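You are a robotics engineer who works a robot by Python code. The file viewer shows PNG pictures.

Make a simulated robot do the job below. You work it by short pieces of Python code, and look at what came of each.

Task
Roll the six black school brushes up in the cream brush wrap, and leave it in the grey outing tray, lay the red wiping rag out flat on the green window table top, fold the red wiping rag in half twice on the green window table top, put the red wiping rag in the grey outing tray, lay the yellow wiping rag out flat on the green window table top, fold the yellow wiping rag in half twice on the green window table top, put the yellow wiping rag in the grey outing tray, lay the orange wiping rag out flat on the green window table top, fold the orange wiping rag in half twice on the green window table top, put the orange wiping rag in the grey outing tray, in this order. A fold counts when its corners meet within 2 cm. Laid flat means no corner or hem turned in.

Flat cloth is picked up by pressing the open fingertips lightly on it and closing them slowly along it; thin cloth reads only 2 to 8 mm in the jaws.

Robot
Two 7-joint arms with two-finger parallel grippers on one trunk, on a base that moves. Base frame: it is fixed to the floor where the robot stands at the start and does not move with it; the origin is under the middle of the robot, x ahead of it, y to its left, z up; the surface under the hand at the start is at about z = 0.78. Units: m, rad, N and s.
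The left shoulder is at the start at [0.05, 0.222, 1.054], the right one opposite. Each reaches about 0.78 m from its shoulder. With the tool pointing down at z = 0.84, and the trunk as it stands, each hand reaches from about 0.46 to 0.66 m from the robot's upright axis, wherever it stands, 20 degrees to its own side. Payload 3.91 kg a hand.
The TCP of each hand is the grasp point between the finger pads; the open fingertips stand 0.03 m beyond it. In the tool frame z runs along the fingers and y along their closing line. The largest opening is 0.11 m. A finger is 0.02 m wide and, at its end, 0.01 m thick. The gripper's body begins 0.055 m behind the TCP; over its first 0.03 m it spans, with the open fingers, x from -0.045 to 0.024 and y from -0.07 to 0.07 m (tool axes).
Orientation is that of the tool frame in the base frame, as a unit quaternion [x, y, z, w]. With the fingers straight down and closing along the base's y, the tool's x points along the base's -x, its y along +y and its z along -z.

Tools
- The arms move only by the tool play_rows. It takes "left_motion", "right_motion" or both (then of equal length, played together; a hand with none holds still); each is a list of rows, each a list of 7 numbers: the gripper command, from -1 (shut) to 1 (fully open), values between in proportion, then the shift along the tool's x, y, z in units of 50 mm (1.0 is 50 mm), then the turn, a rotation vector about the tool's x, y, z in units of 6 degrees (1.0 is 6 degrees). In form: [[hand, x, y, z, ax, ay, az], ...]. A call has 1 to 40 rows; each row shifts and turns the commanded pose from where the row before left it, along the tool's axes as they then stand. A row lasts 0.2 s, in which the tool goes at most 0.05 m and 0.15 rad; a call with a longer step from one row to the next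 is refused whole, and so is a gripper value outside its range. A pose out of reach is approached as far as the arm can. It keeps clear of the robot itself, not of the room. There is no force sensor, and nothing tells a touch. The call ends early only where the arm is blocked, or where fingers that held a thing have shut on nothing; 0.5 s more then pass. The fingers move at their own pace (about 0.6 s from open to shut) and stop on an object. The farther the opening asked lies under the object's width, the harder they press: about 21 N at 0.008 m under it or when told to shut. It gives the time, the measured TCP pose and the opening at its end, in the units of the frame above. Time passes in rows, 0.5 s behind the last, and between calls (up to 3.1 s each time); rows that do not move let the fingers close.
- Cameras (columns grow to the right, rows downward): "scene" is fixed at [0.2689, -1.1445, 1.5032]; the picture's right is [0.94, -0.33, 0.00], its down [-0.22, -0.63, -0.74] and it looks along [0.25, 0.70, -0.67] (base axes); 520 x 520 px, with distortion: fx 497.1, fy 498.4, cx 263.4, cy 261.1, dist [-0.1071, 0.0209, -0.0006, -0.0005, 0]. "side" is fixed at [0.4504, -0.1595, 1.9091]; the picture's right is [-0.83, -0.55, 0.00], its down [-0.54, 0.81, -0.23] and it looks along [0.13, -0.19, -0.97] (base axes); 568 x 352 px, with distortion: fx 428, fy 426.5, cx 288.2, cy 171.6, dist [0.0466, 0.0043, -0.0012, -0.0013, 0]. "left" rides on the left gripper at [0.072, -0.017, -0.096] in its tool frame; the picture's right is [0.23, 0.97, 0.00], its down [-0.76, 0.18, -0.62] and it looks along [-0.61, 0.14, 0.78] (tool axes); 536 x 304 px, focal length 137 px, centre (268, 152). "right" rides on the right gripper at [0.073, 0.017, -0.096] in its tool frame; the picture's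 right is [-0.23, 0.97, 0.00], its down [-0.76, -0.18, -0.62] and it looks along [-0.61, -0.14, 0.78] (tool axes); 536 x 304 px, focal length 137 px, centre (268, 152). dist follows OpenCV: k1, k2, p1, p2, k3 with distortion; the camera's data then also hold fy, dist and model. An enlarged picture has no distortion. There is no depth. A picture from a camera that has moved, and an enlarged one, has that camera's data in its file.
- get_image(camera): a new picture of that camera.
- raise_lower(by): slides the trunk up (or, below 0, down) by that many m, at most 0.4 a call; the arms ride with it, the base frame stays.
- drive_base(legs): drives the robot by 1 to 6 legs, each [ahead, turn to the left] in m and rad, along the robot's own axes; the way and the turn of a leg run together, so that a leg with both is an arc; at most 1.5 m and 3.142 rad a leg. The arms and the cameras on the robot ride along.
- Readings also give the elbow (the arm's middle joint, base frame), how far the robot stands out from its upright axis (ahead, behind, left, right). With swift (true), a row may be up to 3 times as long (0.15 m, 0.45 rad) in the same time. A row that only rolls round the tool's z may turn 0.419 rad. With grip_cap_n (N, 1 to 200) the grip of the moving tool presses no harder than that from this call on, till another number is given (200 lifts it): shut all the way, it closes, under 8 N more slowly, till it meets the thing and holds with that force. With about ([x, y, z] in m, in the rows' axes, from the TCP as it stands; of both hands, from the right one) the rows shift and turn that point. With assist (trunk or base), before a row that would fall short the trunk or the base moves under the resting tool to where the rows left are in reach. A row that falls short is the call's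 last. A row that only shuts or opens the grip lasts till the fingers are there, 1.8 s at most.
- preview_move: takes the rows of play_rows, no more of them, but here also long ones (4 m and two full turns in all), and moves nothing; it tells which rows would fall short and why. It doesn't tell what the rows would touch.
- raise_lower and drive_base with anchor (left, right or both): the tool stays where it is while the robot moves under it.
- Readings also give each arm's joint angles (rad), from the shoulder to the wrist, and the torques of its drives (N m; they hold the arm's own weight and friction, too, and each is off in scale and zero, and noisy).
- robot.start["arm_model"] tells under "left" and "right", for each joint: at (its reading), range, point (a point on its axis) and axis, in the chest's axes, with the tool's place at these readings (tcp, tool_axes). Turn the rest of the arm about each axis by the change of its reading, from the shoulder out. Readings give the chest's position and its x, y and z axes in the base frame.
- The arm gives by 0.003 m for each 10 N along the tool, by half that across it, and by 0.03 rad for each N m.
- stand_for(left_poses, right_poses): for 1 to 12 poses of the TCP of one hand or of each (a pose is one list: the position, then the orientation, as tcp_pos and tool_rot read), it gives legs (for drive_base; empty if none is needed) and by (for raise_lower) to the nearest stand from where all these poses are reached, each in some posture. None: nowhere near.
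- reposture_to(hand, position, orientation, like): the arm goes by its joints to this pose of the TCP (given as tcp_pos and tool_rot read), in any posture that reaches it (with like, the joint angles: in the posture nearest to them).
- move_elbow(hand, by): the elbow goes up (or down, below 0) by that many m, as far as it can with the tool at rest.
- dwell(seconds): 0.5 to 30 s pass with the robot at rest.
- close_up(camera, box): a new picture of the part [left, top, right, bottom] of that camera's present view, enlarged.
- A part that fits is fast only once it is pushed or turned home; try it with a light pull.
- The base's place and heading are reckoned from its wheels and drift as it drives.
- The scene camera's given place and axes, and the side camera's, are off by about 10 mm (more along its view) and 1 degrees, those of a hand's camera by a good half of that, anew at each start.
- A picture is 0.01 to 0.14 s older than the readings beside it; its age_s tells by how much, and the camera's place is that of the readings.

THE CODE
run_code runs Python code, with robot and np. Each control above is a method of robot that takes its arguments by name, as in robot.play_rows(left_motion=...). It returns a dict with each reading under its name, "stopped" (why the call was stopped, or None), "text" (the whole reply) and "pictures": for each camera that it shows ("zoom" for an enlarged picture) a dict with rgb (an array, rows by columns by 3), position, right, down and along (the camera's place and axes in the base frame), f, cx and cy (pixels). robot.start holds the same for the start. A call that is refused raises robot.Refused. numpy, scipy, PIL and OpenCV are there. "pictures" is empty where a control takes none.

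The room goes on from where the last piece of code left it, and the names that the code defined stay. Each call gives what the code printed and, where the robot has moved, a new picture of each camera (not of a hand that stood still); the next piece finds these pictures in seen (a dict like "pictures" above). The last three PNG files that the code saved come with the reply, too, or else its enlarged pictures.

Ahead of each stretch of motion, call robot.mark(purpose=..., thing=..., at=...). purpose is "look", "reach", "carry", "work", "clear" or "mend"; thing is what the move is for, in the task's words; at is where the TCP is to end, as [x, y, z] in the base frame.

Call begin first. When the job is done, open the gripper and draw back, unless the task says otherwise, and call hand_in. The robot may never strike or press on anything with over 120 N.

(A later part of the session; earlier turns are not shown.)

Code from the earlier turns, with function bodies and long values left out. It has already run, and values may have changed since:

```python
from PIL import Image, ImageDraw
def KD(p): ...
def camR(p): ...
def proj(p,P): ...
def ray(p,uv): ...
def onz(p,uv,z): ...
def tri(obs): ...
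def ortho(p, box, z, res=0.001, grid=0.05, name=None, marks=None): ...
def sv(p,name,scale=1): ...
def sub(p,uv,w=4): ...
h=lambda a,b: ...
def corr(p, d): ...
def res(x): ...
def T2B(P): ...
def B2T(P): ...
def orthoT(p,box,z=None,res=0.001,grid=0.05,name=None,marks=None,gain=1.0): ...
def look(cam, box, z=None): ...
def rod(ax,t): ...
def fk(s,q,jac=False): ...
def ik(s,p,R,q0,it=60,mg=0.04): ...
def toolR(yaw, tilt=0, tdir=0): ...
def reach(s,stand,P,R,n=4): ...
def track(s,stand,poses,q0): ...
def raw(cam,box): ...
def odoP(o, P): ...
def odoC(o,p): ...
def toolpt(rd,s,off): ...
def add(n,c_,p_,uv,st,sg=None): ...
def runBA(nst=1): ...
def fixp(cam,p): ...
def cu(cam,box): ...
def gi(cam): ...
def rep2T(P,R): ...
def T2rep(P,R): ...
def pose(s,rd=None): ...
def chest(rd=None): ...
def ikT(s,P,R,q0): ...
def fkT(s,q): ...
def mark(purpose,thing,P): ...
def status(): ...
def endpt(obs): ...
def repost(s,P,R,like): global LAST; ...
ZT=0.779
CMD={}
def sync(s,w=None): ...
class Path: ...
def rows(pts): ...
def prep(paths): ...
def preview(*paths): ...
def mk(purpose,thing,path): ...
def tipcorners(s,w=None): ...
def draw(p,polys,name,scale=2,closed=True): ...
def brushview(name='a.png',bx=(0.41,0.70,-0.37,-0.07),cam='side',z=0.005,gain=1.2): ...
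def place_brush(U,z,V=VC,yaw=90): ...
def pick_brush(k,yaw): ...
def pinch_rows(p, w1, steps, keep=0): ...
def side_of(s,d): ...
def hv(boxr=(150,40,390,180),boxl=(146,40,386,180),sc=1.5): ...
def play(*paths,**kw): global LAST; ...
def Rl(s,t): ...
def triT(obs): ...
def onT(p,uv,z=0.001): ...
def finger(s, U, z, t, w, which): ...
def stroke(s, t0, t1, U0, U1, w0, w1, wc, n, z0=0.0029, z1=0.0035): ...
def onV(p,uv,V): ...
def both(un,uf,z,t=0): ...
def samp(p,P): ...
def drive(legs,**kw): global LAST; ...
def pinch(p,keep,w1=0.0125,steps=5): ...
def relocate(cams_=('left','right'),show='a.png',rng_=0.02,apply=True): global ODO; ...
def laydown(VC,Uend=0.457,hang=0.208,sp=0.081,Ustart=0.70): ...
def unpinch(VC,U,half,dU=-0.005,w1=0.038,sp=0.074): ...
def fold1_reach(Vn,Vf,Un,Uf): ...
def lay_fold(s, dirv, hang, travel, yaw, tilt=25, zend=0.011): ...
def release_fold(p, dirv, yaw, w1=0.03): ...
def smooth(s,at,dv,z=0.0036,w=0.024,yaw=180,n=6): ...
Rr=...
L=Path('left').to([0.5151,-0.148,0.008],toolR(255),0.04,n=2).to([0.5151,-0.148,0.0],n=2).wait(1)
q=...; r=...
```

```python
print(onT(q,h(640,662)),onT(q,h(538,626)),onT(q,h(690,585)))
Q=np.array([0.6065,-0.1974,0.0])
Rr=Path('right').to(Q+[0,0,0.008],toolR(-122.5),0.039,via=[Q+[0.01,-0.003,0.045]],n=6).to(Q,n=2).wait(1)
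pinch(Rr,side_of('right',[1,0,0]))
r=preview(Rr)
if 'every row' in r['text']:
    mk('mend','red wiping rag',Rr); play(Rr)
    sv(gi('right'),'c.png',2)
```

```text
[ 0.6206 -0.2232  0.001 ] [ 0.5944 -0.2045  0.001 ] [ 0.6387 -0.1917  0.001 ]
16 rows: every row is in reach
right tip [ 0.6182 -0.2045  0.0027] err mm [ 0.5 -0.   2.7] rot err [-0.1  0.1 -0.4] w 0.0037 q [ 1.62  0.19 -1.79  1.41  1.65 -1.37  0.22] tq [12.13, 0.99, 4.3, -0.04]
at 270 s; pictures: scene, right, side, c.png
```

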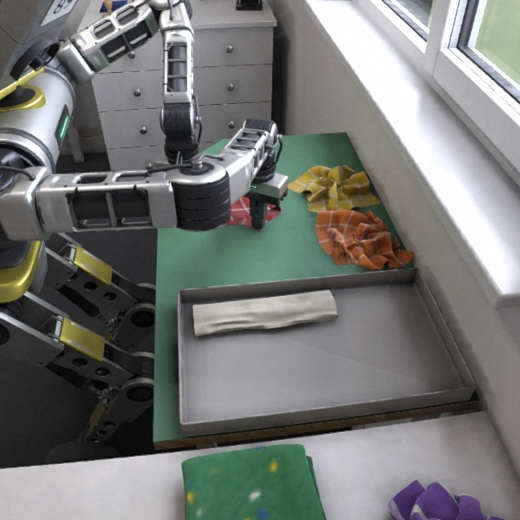

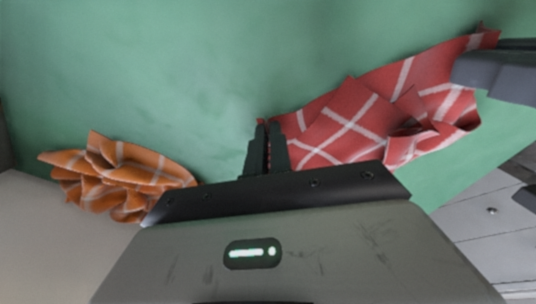

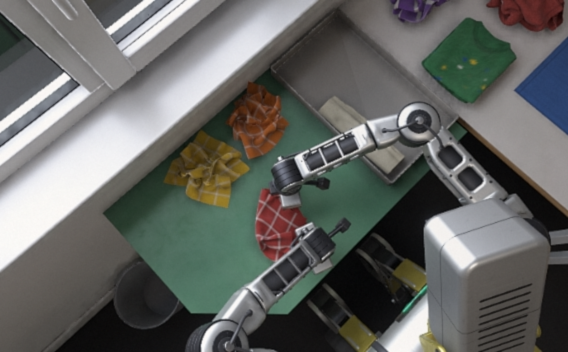

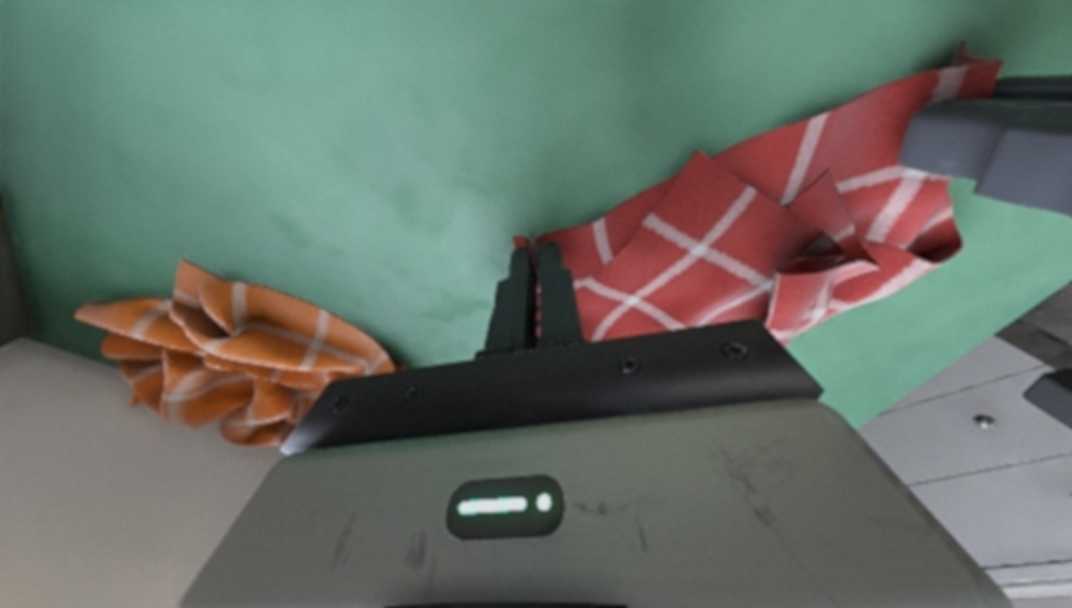

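```python
VC=-0.205
def yaw_of(s):
    R=CMD[s][1]; return np.degrees(np.arctan2(R[1,0],R[0,0]))%360
def lift_pair(VC,Uh=0.655,zh=0.275,sp=0.079,n=18,late=0.25):
    a,b=CMD['left'][0],CMD['right'][0]; c0=(a+b)/2; d=(a-b)[:2]; r0=np.linalg.norm(d)/2; a0=np.degrees(np.arctan2(d[1],d[0]))%360
    ya,yb=yaw_of('left'),yaw_of('right'); L,Rr=Path('left'),Path('right')
    sm=lambda t:(lambda u:u*u*(3-2*u))(np.clip(t,0,1))
    for k in range(1,n+1):
        t=k/n; fz=sm(t*1.1); fx=sm((t-late)/(1-late)); fr=sm(t)
        c=c0+(np.array([Uh,VC,0])-c0)*fx; an=np.radians(a0+(90-a0)*fr); r=r0+(sp-r0)*sm(t*2); e=np.array([np.cos(an),np.sin(an),0])*r
        L.add(np.r_[(c+e)[:2],a[2]+(zh-a[2])*fz],toolR(ya+(180-ya)*fr),0); Rr.add(np.r_[(c-e)[:2],b[2]+(zh-b[2])*fz],toolR(yb+(180-yb)*fr),0)
    return L,Rr
L,Rr=lift_pair(VC)
r=preview(L,Rr)
if 'every row' in r['text']:
    mk('mend','red wiping rag',Rr); play(L,Rr)
    q=look('scene',(0.5,0.8,-0.33,-0.08),z=ZT+0.15); sv(q,'a.png',2)
```

```text
18 rows: every row is in reach
left tip [ 0.6554 -0.1259  0.2761] err mm [0.4 0.1 1.1] rot err [ 0.  -0.2  0.1] w 0.0028 q [ 2.12  0.23 -1.73  1.06  2.05 -1.8   0.83] tq [12.67, 0.96, 4.21, -2.4]
right tip [ 0.6553 -0.284   0.2749] err mm [ 0.3  0.  -0.1] rot err [-0.1  0.1 -0.3] w 0.0025 q [ 2.08  0.26 -1.66  1.08  1.99 -1.84  0.87] tq [14.19, 1.33, 4.9, -1.16]
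at 274 s; pictures: scene, right, left, side, a.png
```

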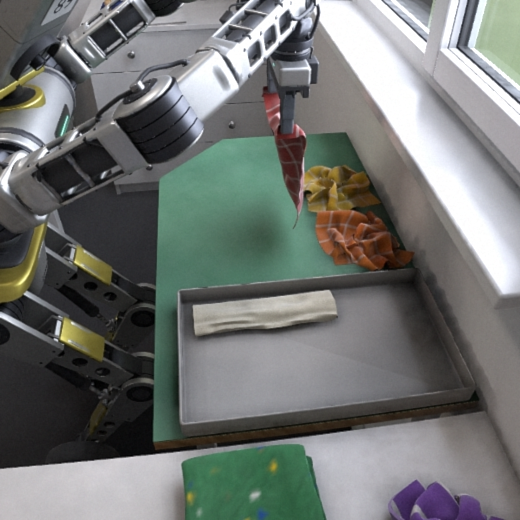

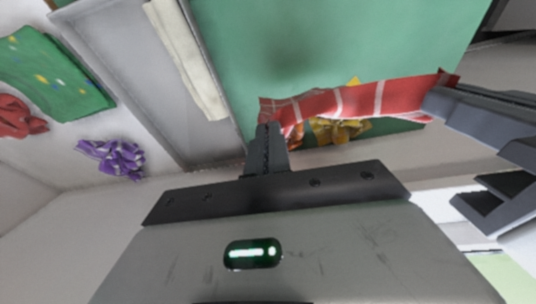

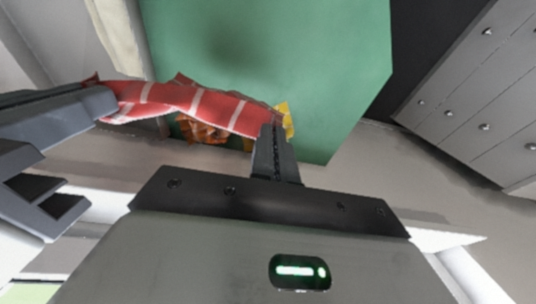

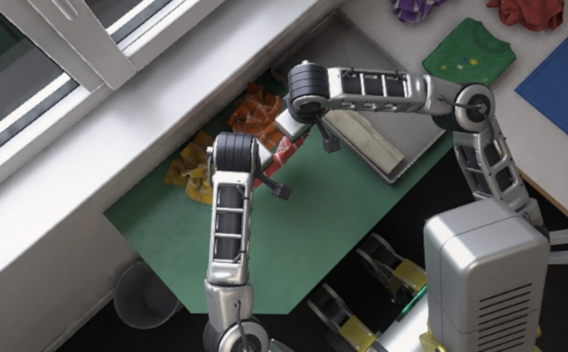

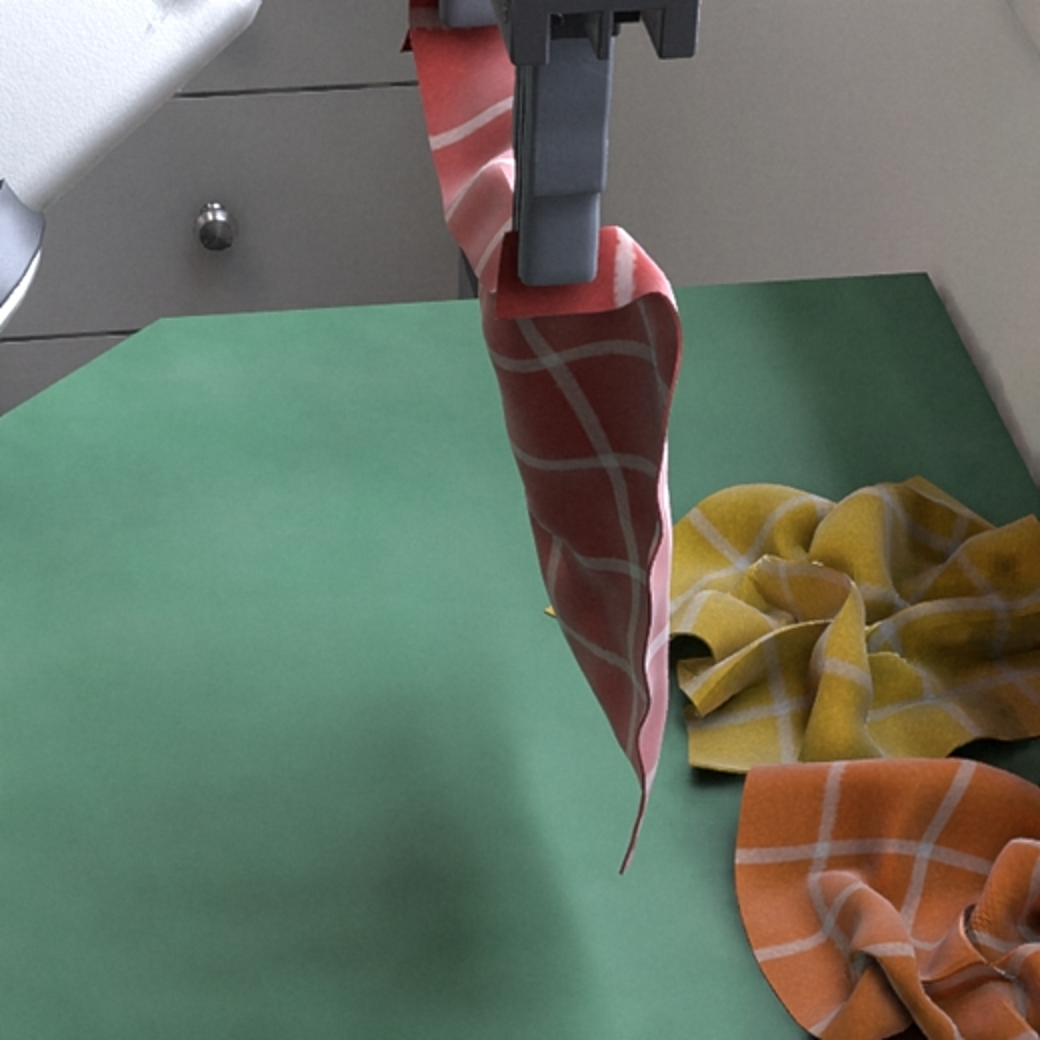

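```python
L,Rr=laydown(VC)
r=preview(L,Rr)
if 'every row' in r['text']:
    mk('mend','red wiping rag',Rr); play(L,Rr)
    q=look('scene',(0.42,0.74,-0.35,-0.06)); sv(q,'a.png',2)
    r=look('side',(0.42,0.74,-0.35,-0.06)); orthoT(r,(0.40,0.76,-0.38,-0.03),res=0.0004,grid=0.02,name='b.png')
```

```text
26 rows: every row is in reach
left tip [ 0.4576 -0.1306  0.0084] err mm [0.6 0.4 0.4] rot err [ 0.1 -0.2  0.1] w 0.0028 q [ 1.84  0.47 -2.    2.21  1.59 -1.19  1.69] tq [9.25, 0.46, 4.35, -0.16]
right tip [ 0.4579 -0.2788  0.0081] err mm [0.9 0.2 0.1] rot err [-0.1 -0.  -0.3] w 0.0025 q [ 1.76  0.51 -1.92  2.22  1.55 -1.27  1.7 ] tq [10.31, 0.53, 5.1, 0.77]
at 282 s; pictures: scene, right, left, side, a.png, b.png
```

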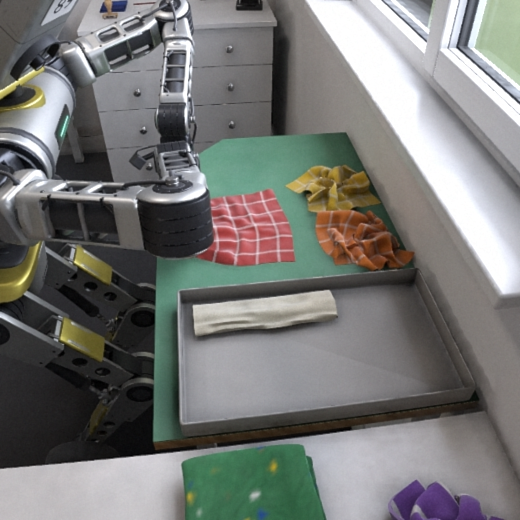

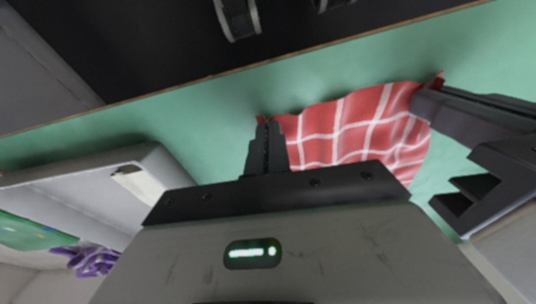

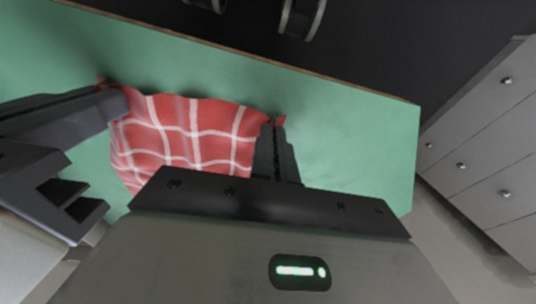

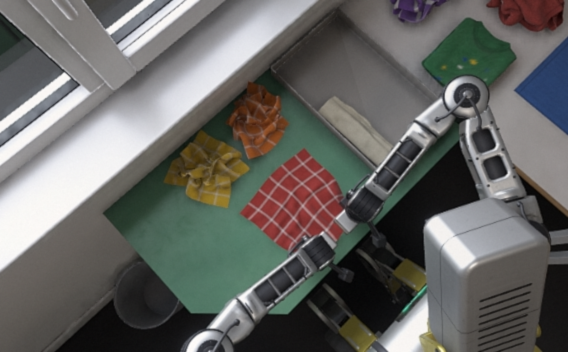

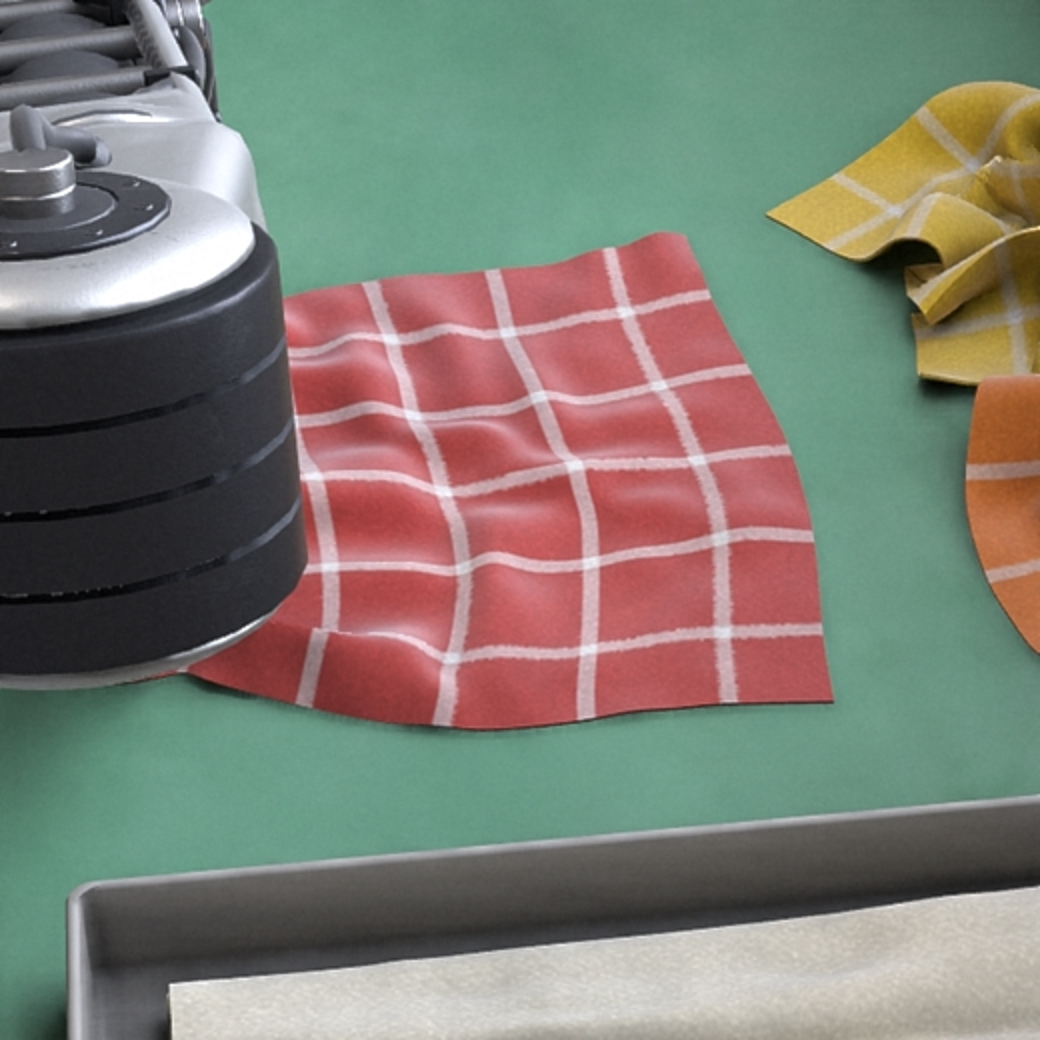

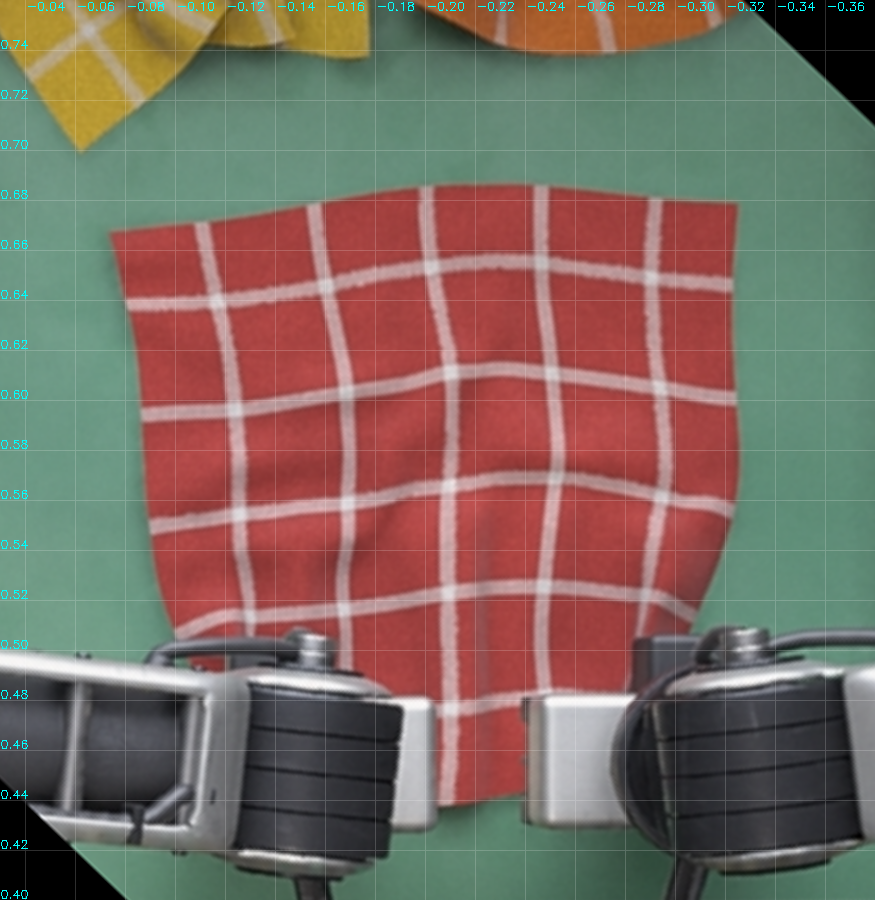

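```python
L,Rr=unpinch(VC,0.457,0.1235)
mk('mend','red wiping rag',Rr); play(L,Rr)
q=look('scene',(0.42,0.74,-0.35,-0.06)); sv(q,'a.png',2)
r=look('side',(0.42,0.74,-0.35,-0.06)); a=orthoT(r,(0.40,0.76,-0.38,-0.03),res=0.0004,grid=0.02,name='b.png')
a=orthoT(look('left',(0.41,0.56,-0.22,-0.05)),(0.40,0.56,-0.38,-0.03),res=0.0004,grid=0.02)
b=orthoT(look('right',(0.41,0.56,-0.36,-0.19)),(0.40,0.56,-0.38,-0.03),res=0.0004,grid=0.02)
Image.fromarray(np.vstack([a,b])).save('c.png')
```

```text
left tip [ 0.4525 -0.1054  0.0313] err mm [0.5 0.1 0.7] rot err [-0.1 -0.4  0.2] w 0.0375 q [ 1.92  0.58 -2.    2.29  1.64 -1.21  1.64] tq [9.15, 0.21, 4.74, -0.04]
right tip [ 0.4526 -0.3042  0.0309] err mm [0.6 0.3 0.3] rot err [-0.   0.1 -0.1] w 0.0375 q [ 1.83  0.61 -1.91  2.29  1.61 -1.29  1.65] tq [9.88, 0.28, 5.05, 0.1]
at 284 s; pictures: scene, right, left, side, a.png, b.png, c.png
```

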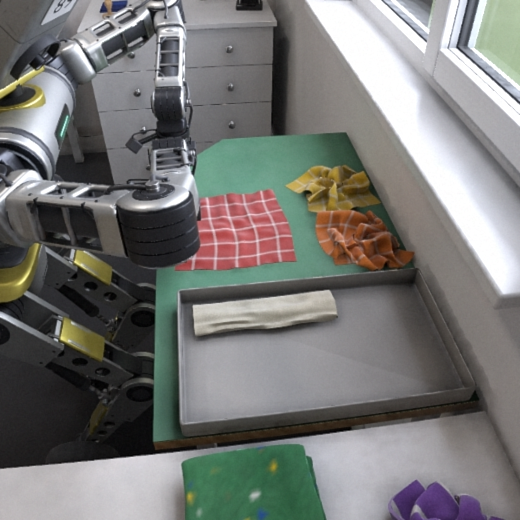

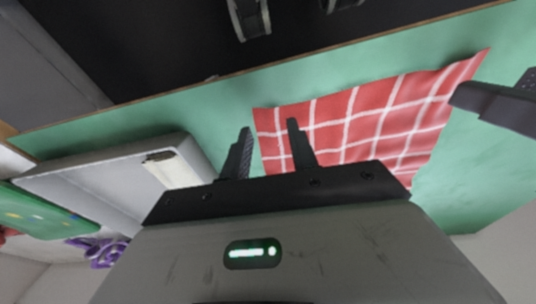

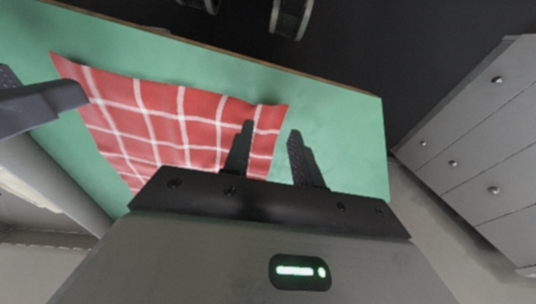

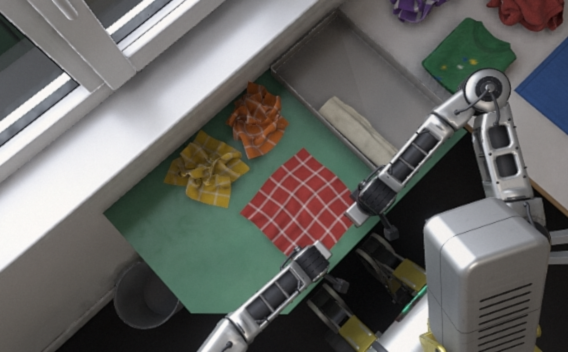

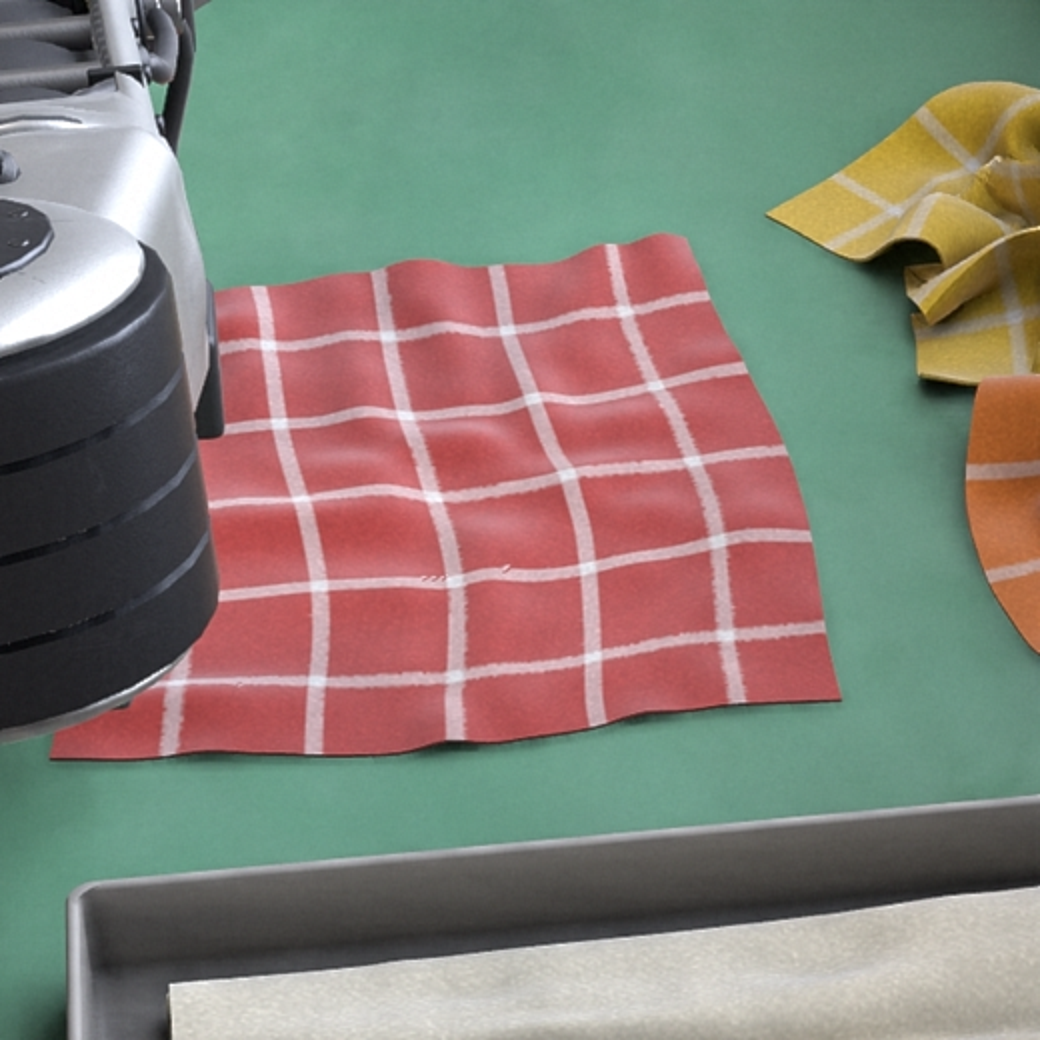

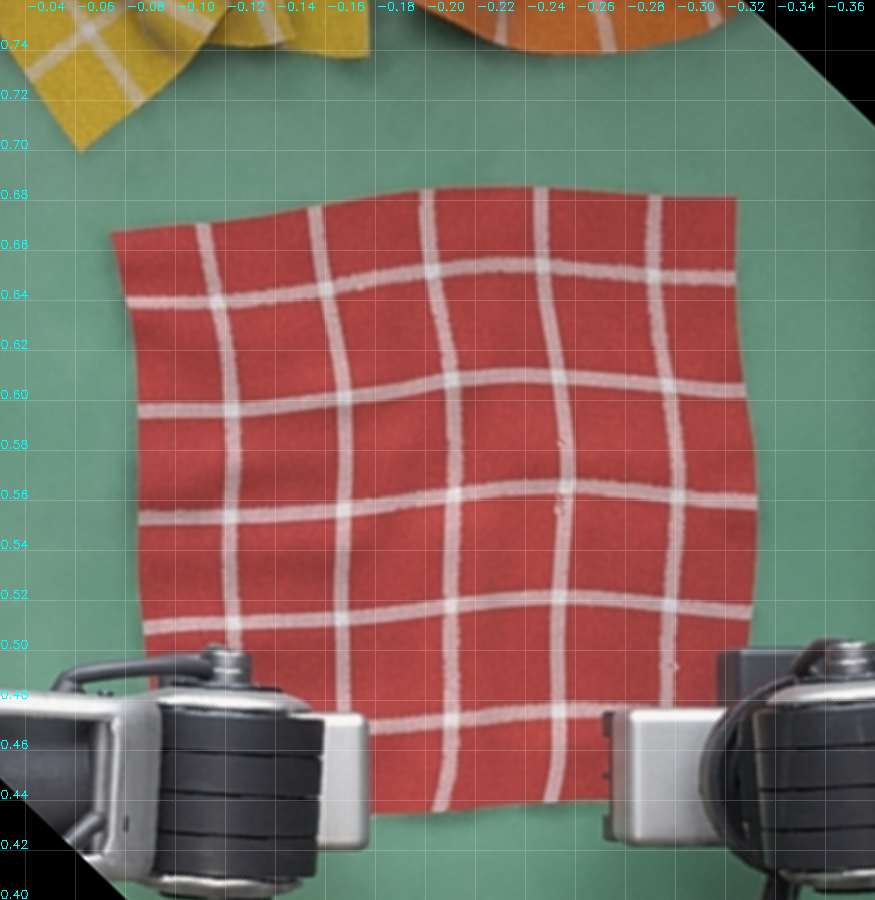

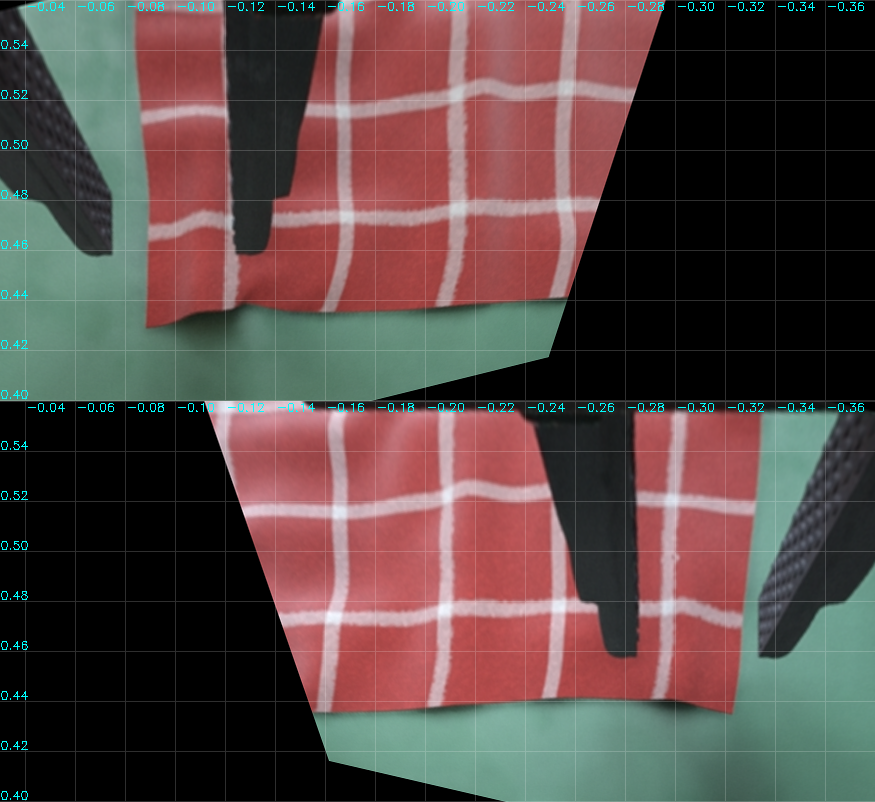

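```python
L,Rr=fold1_reach(-0.207,-0.200,0.464,0.658)
pinch(L,0); pinch(Rr,0)
print(len(L.pts),len(Rr.pts))
for i in range(0,14): print(i,L.pts[i][0].round(3),Rr.pts[i][0].round(3))
r=preview(L,Rr)
```

```text
21 21
0 [ 0.452 -0.106  0.031] [ 0.452 -0.304  0.031]
1 [ 0.465 -0.106  0.038] [ 0.452 -0.304  0.031]
2 [ 0.484 -0.11   0.046] [ 0.452 -0.304  0.031]
3 [ 0.509 -0.117  0.053] [ 0.452 -0.304  0.031]
4 [ 0.538 -0.128  0.057] [ 0.452 -0.304  0.031]
5 [ 0.569 -0.141  0.058] [ 0.454 -0.293  0.032]
6 [ 0.598 -0.156  0.055] [ 0.456 -0.274  0.033]
7 [ 0.624 -0.17   0.048] [ 0.459 -0.251  0.032]
8 [ 0.644 -0.184  0.036] [ 0.462 -0.229  0.028]
9 [ 0.655 -0.194  0.021] [ 0.464 -0.213  0.018]
10 [ 0.658 -0.2    0.008] [ 0.464 -0.207  0.008]
11 [ 0.658 -0.2    0.004] [ 0.464 -0.207  0.004]
12 [ 0.658 -0.2    0.   ] [ 0.464 -0.207  0.   ]
13 [ 0.658 -0.2    0.   ] [ 0.464 -0.207  0.   ]
20 rows: every row is in reach
at 284 s; pictures: scene, side
```

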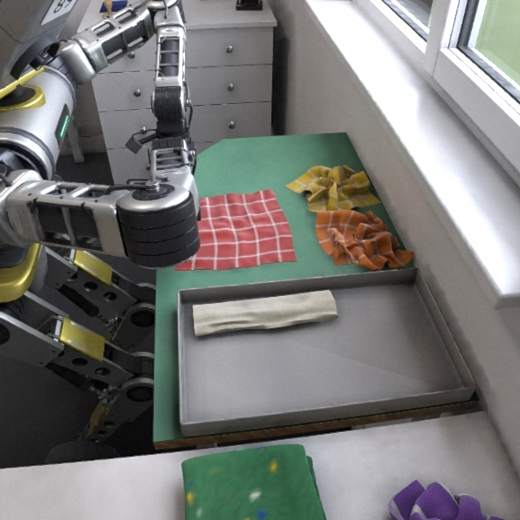

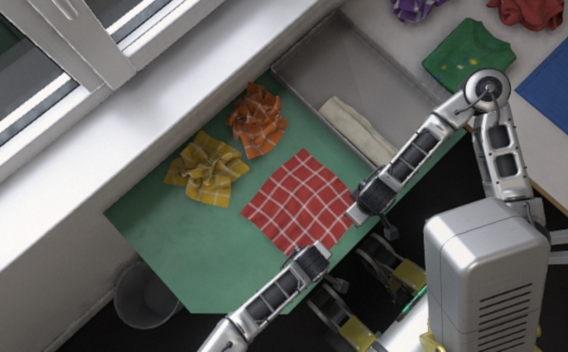

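```python
mk('mend','red wiping rag',Rr); play(L,Rr)
q=look('scene',(0.42,0.74,-0.35,-0.06)); sv(q,'a.png',2)
r=look('right',(0.42,0.50,-0.31,-0.10)); sv(r,'b.png',2)
r=look('left',(0.50,0.70,-0.31,-0.09)); sv(r,'c.png',2)
```

```text
left tip [ 0.6591 -0.1995  0.0024] err mm [1.1 0.5 2.4] rot err [ 0.2 -0.6  0.1] w 0.0022 q [ 1.68  0.1  -1.92  1.19  1.8  -1.3   1.04] tq [12.32, 0.63, 3.99, -0.92]
right tip [ 0.465  -0.2061  0.0025] err mm [1.  0.9 2.5] rot err [-0.1  0.1 -0.3] w 0.0022 q [ 1.74  0.24 -1.89  2.02  1.6  -1.26  1.76] tq [9.71, 0.36, 3.95, 0.13]
at 290 s; pictures: scene, right, left, side, a.png, b.png, c.png
```

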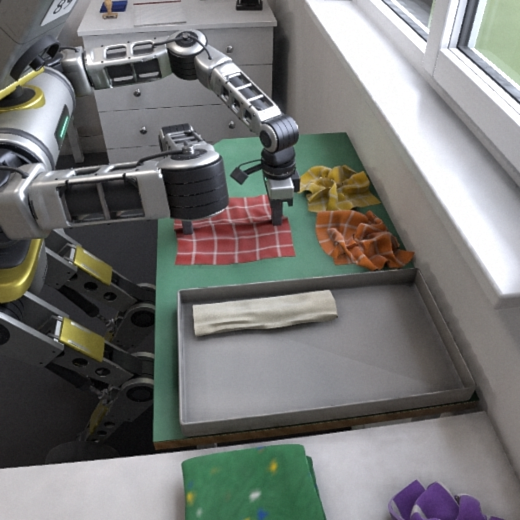

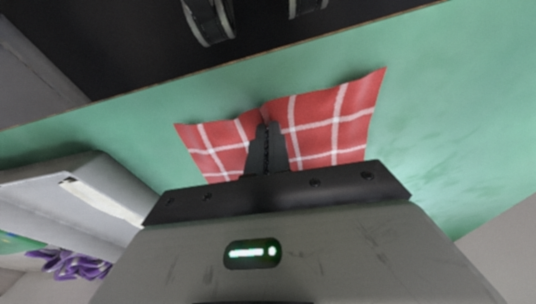

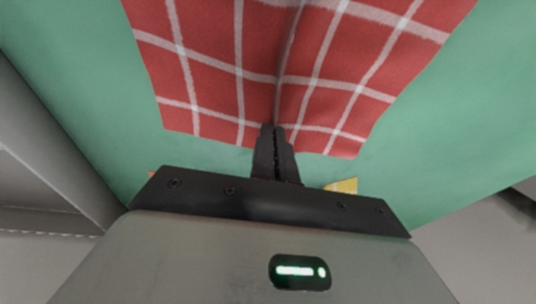

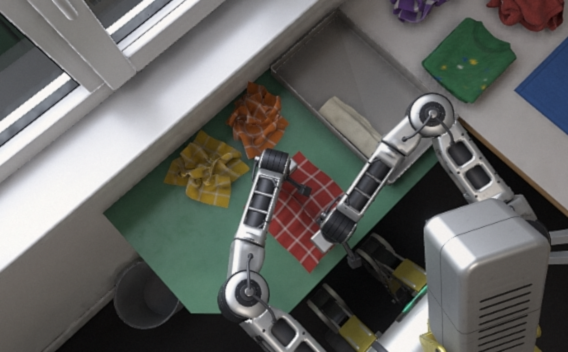

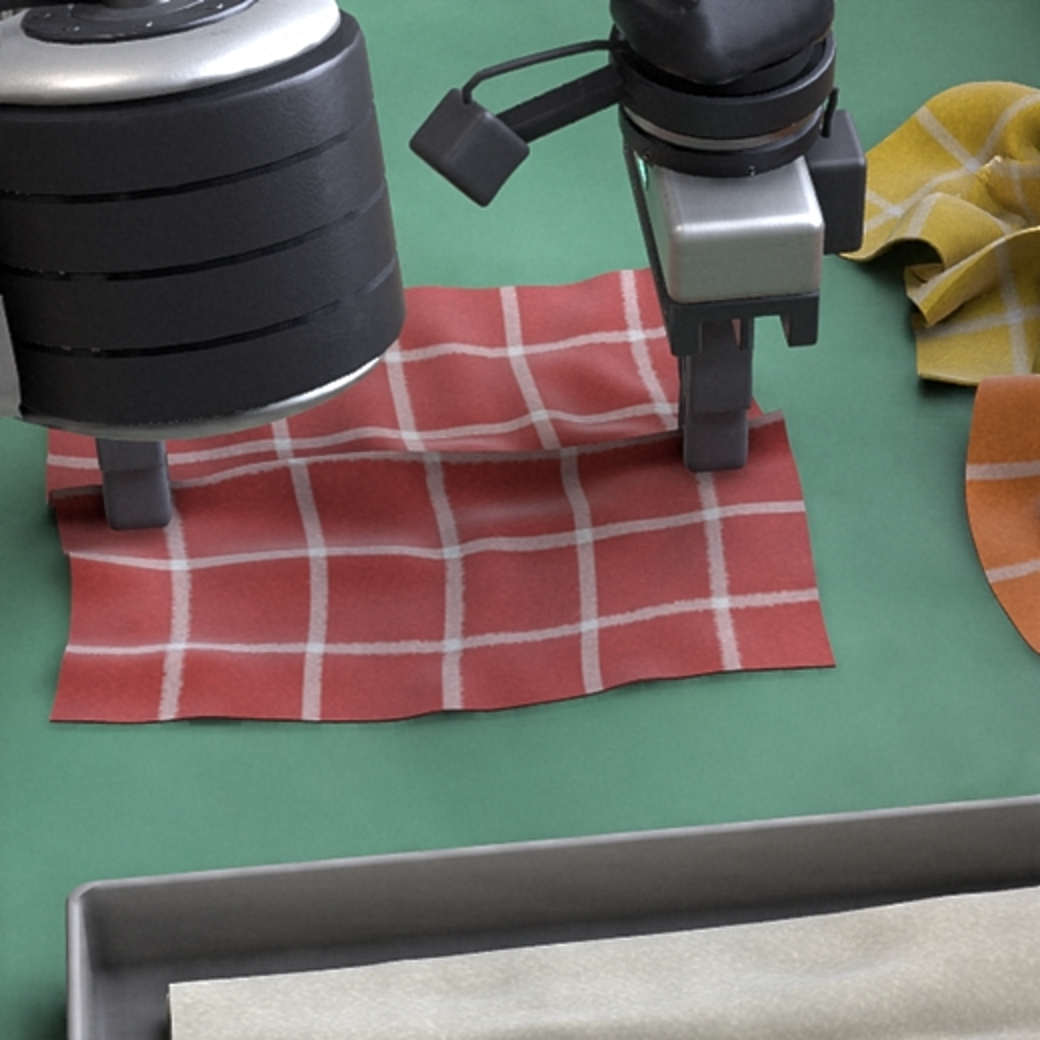

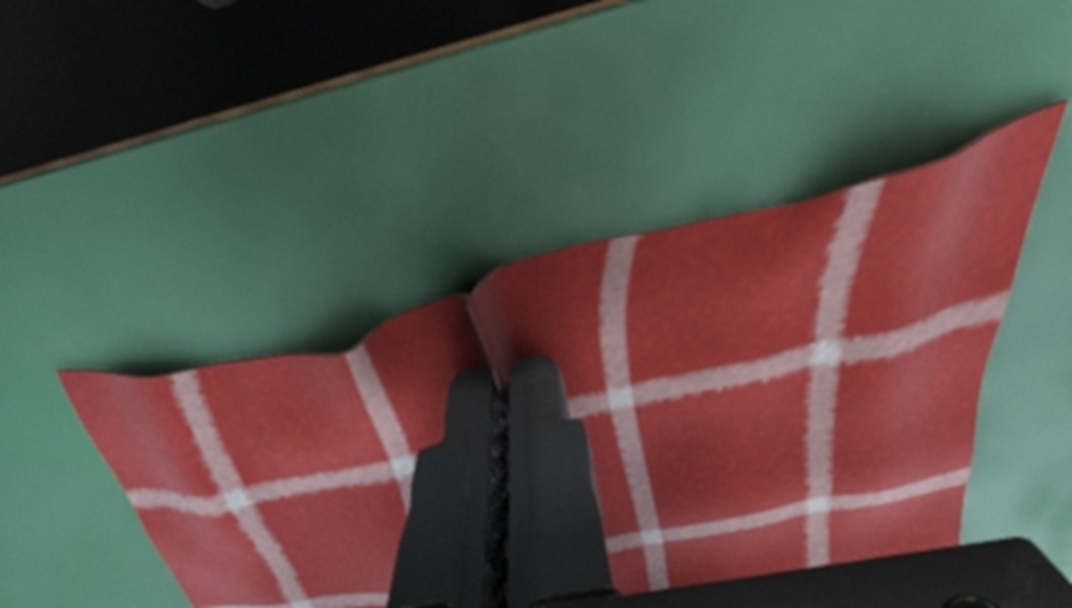

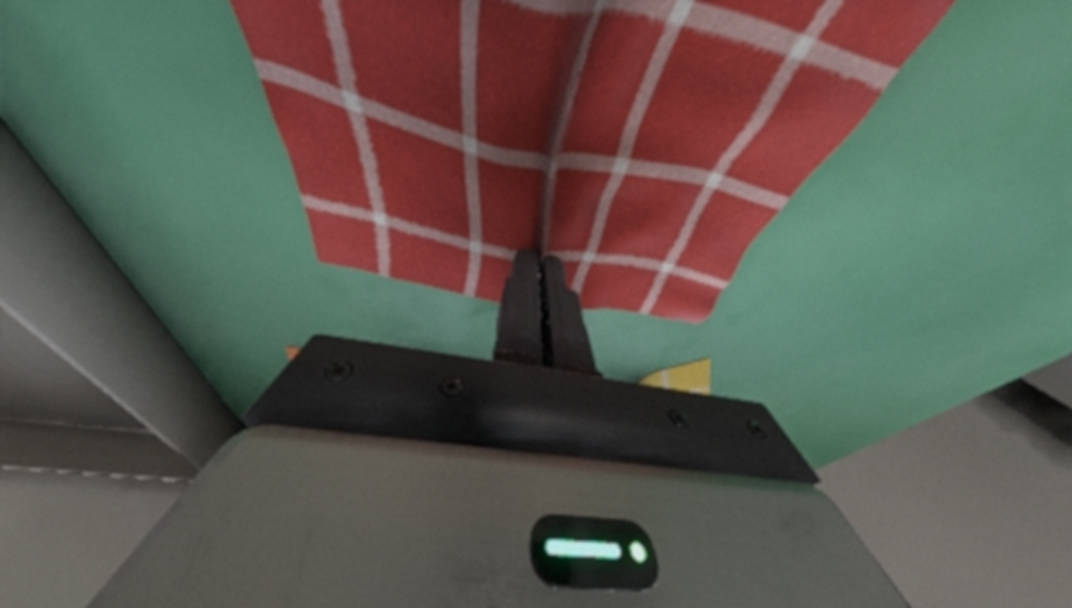

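```python
a=orthoT(r,(0.58,0.70,-0.33,-0.07),res=0.0003,grid=0.01)
r2=look('right',(0.42,0.52,-0.31,-0.10)); b=orthoT(r2,(0.41,0.53,-0.33,-0.07),res=0.0003,grid=0.01)
Image.fromarray(np.vstack([a,b])).save('c.png')
```

```text
at 290 s; pictures: c.png
```

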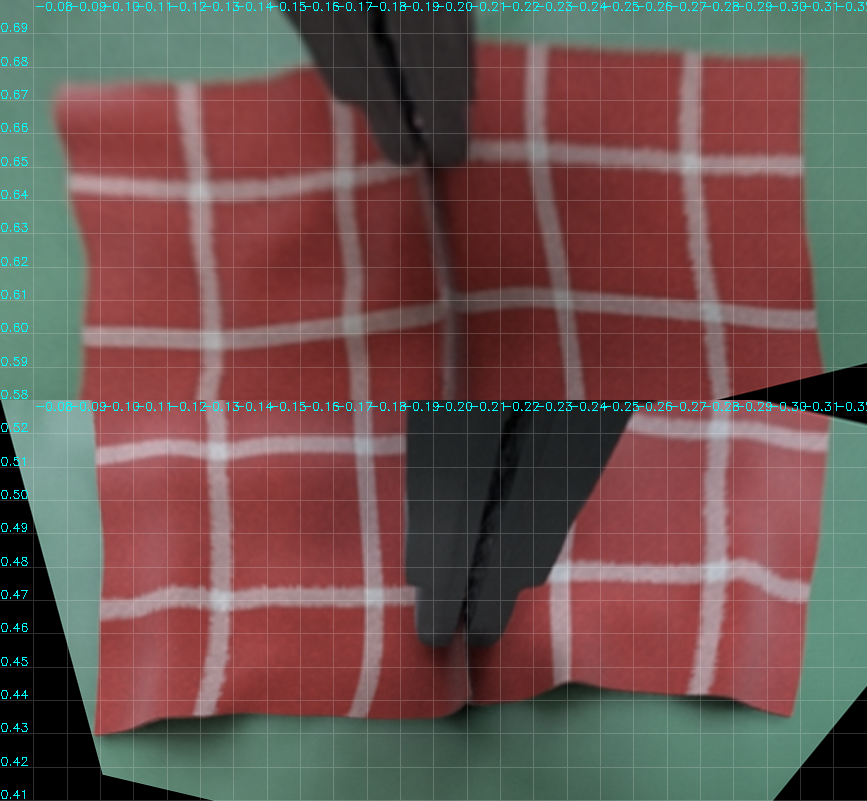

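```python
L=Path('left').to([0.659,-0.238,0.145],toolR(180),via=[[0.659,-0.205,0.08]],n=10)
Rr=Path('right').to([0.463,-0.238,0.145],toolR(180),via=[[0.463,-0.21,0.08]],n=10)
mk('work','red wiping rag',Rr); play(L,Rr)
q=look('scene',(0.42,0.72,-0.30,-0.18),z=ZT+0.06); sv(q,'a.png',2)
r=look('right',(0.42,0.60,-0.30,-0.17),z=ZT+0.04); sv(r,'b.png',2)
l=look('left',(0.52,0.72,-0.30,-0.17),z=ZT+0.04); sv(l,'c.png',2)
```

```text
left tip [ 0.6598 -0.2376  0.1457] err mm [0.8 0.4 0.7] rot err [ 0.3 -0.3  0.2] w 0.0022 q [ 1.9  -0.03 -1.79  1.01  1.96 -1.56  0.99] tq [13.15, 1.49, 4.21, -2.15]
right tip [ 0.4635 -0.2375  0.145 ] err mm [0.5 0.5 0. ] rot err [-0.3  0.2 -0.3] w 0.0022 q [ 1.98  0.41 -1.63  2.06  1.96 -1.49  1.64] tq [10.59, 0.39, 5.51, -1.36]
at 294 s; pictures: scene, right, left, side, a.png, b.png, c.png
```

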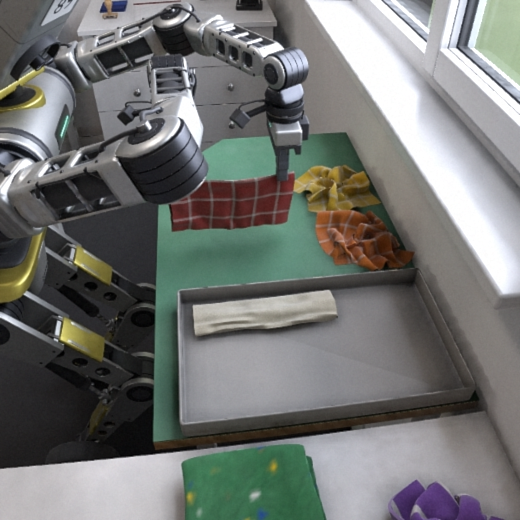

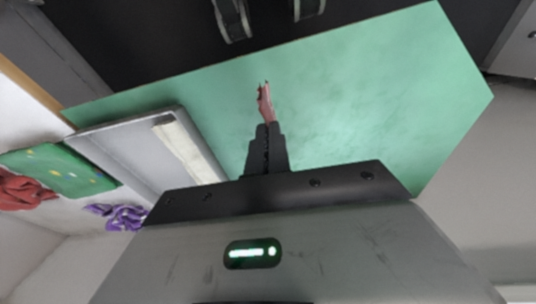

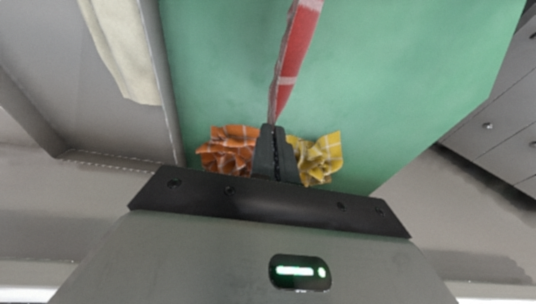

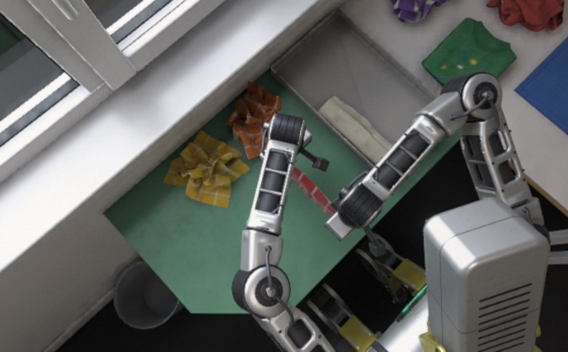

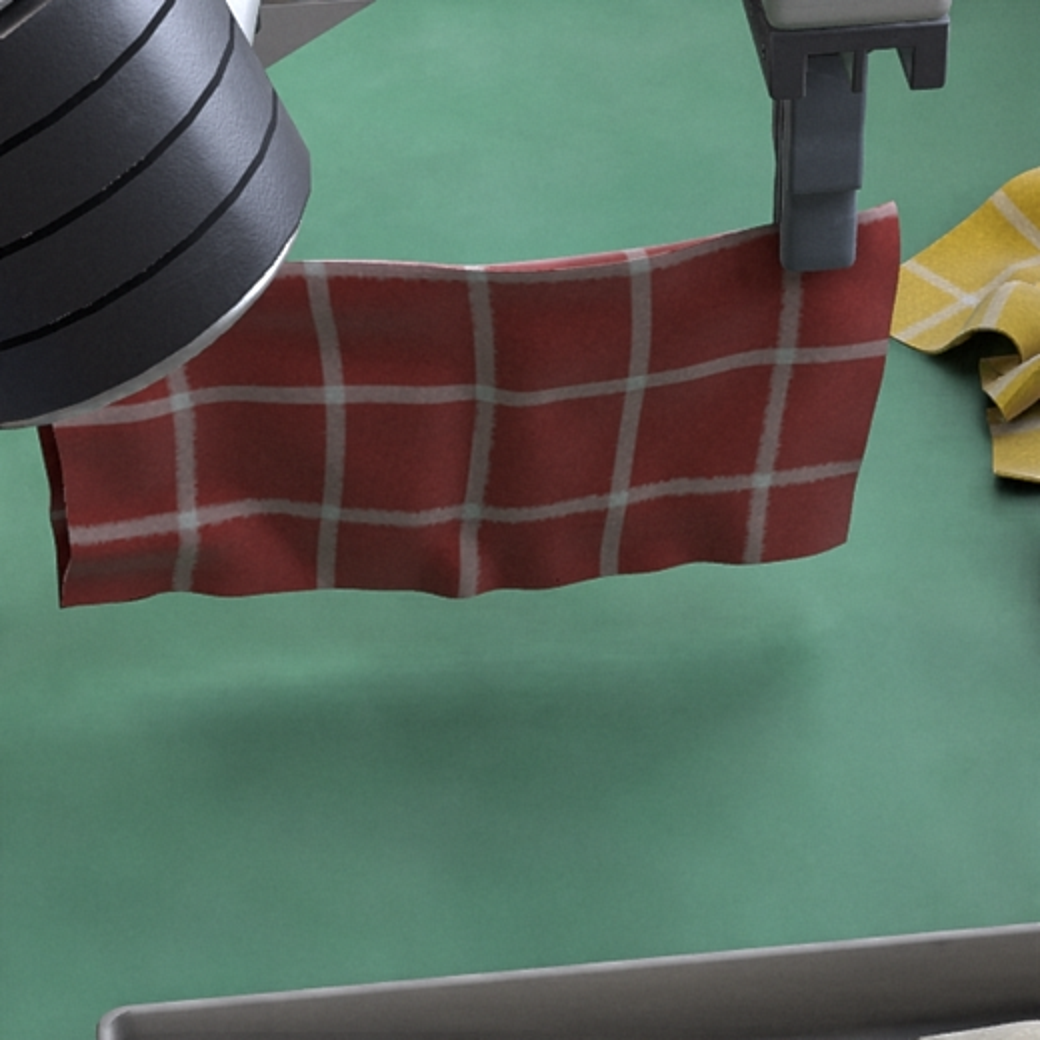

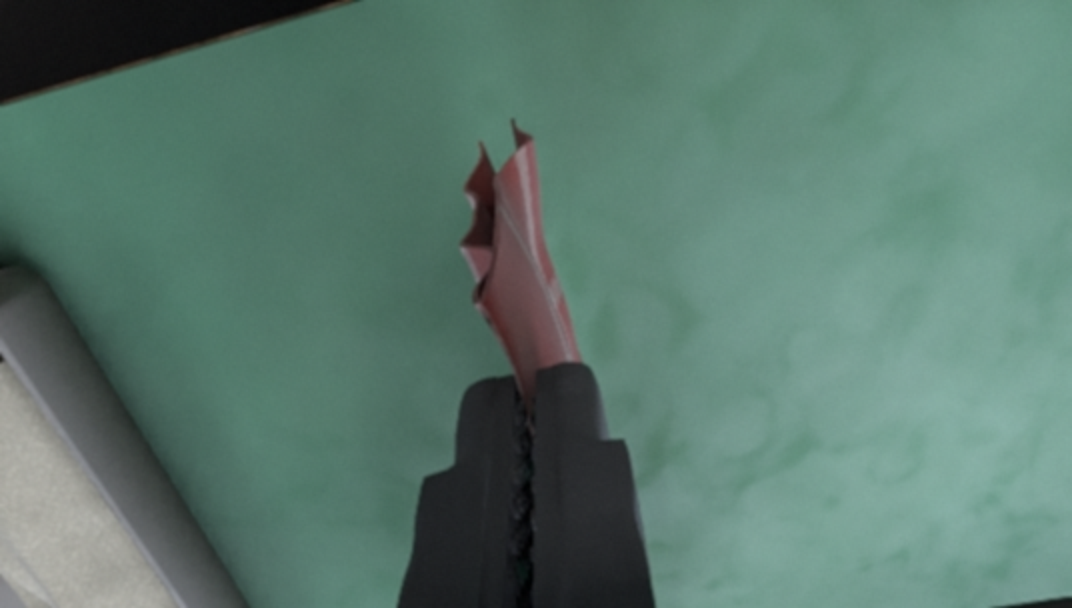

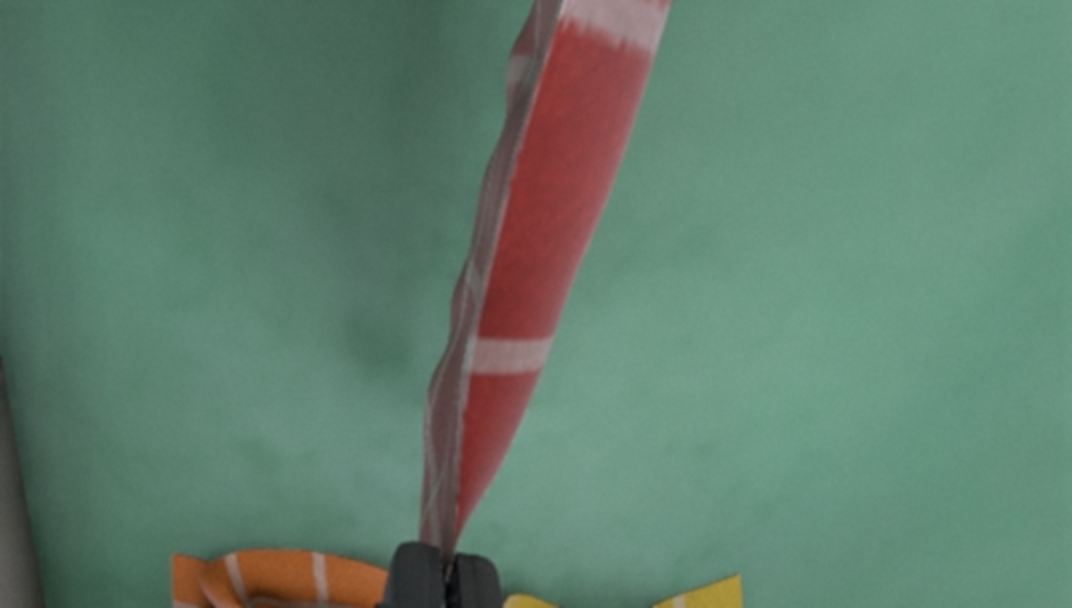

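```python
q1=look('scene',(0.42,0.47,-0.26,-0.21),z=ZT+0.05); sv(q1,'a.png',2)
q2=look('scene',(0.66,0.71,-0.26,-0.21),z=ZT+0.05); sv(q2,'b.png',2)
print(triT([(q,h(60,607)),(r,h(481,142))]))
```

```text
(array([ 0.434 , -0.2475,  0.0423]), array([0.0002, 0.0002]))
at 294 s; pictures: a.png, b.png
```

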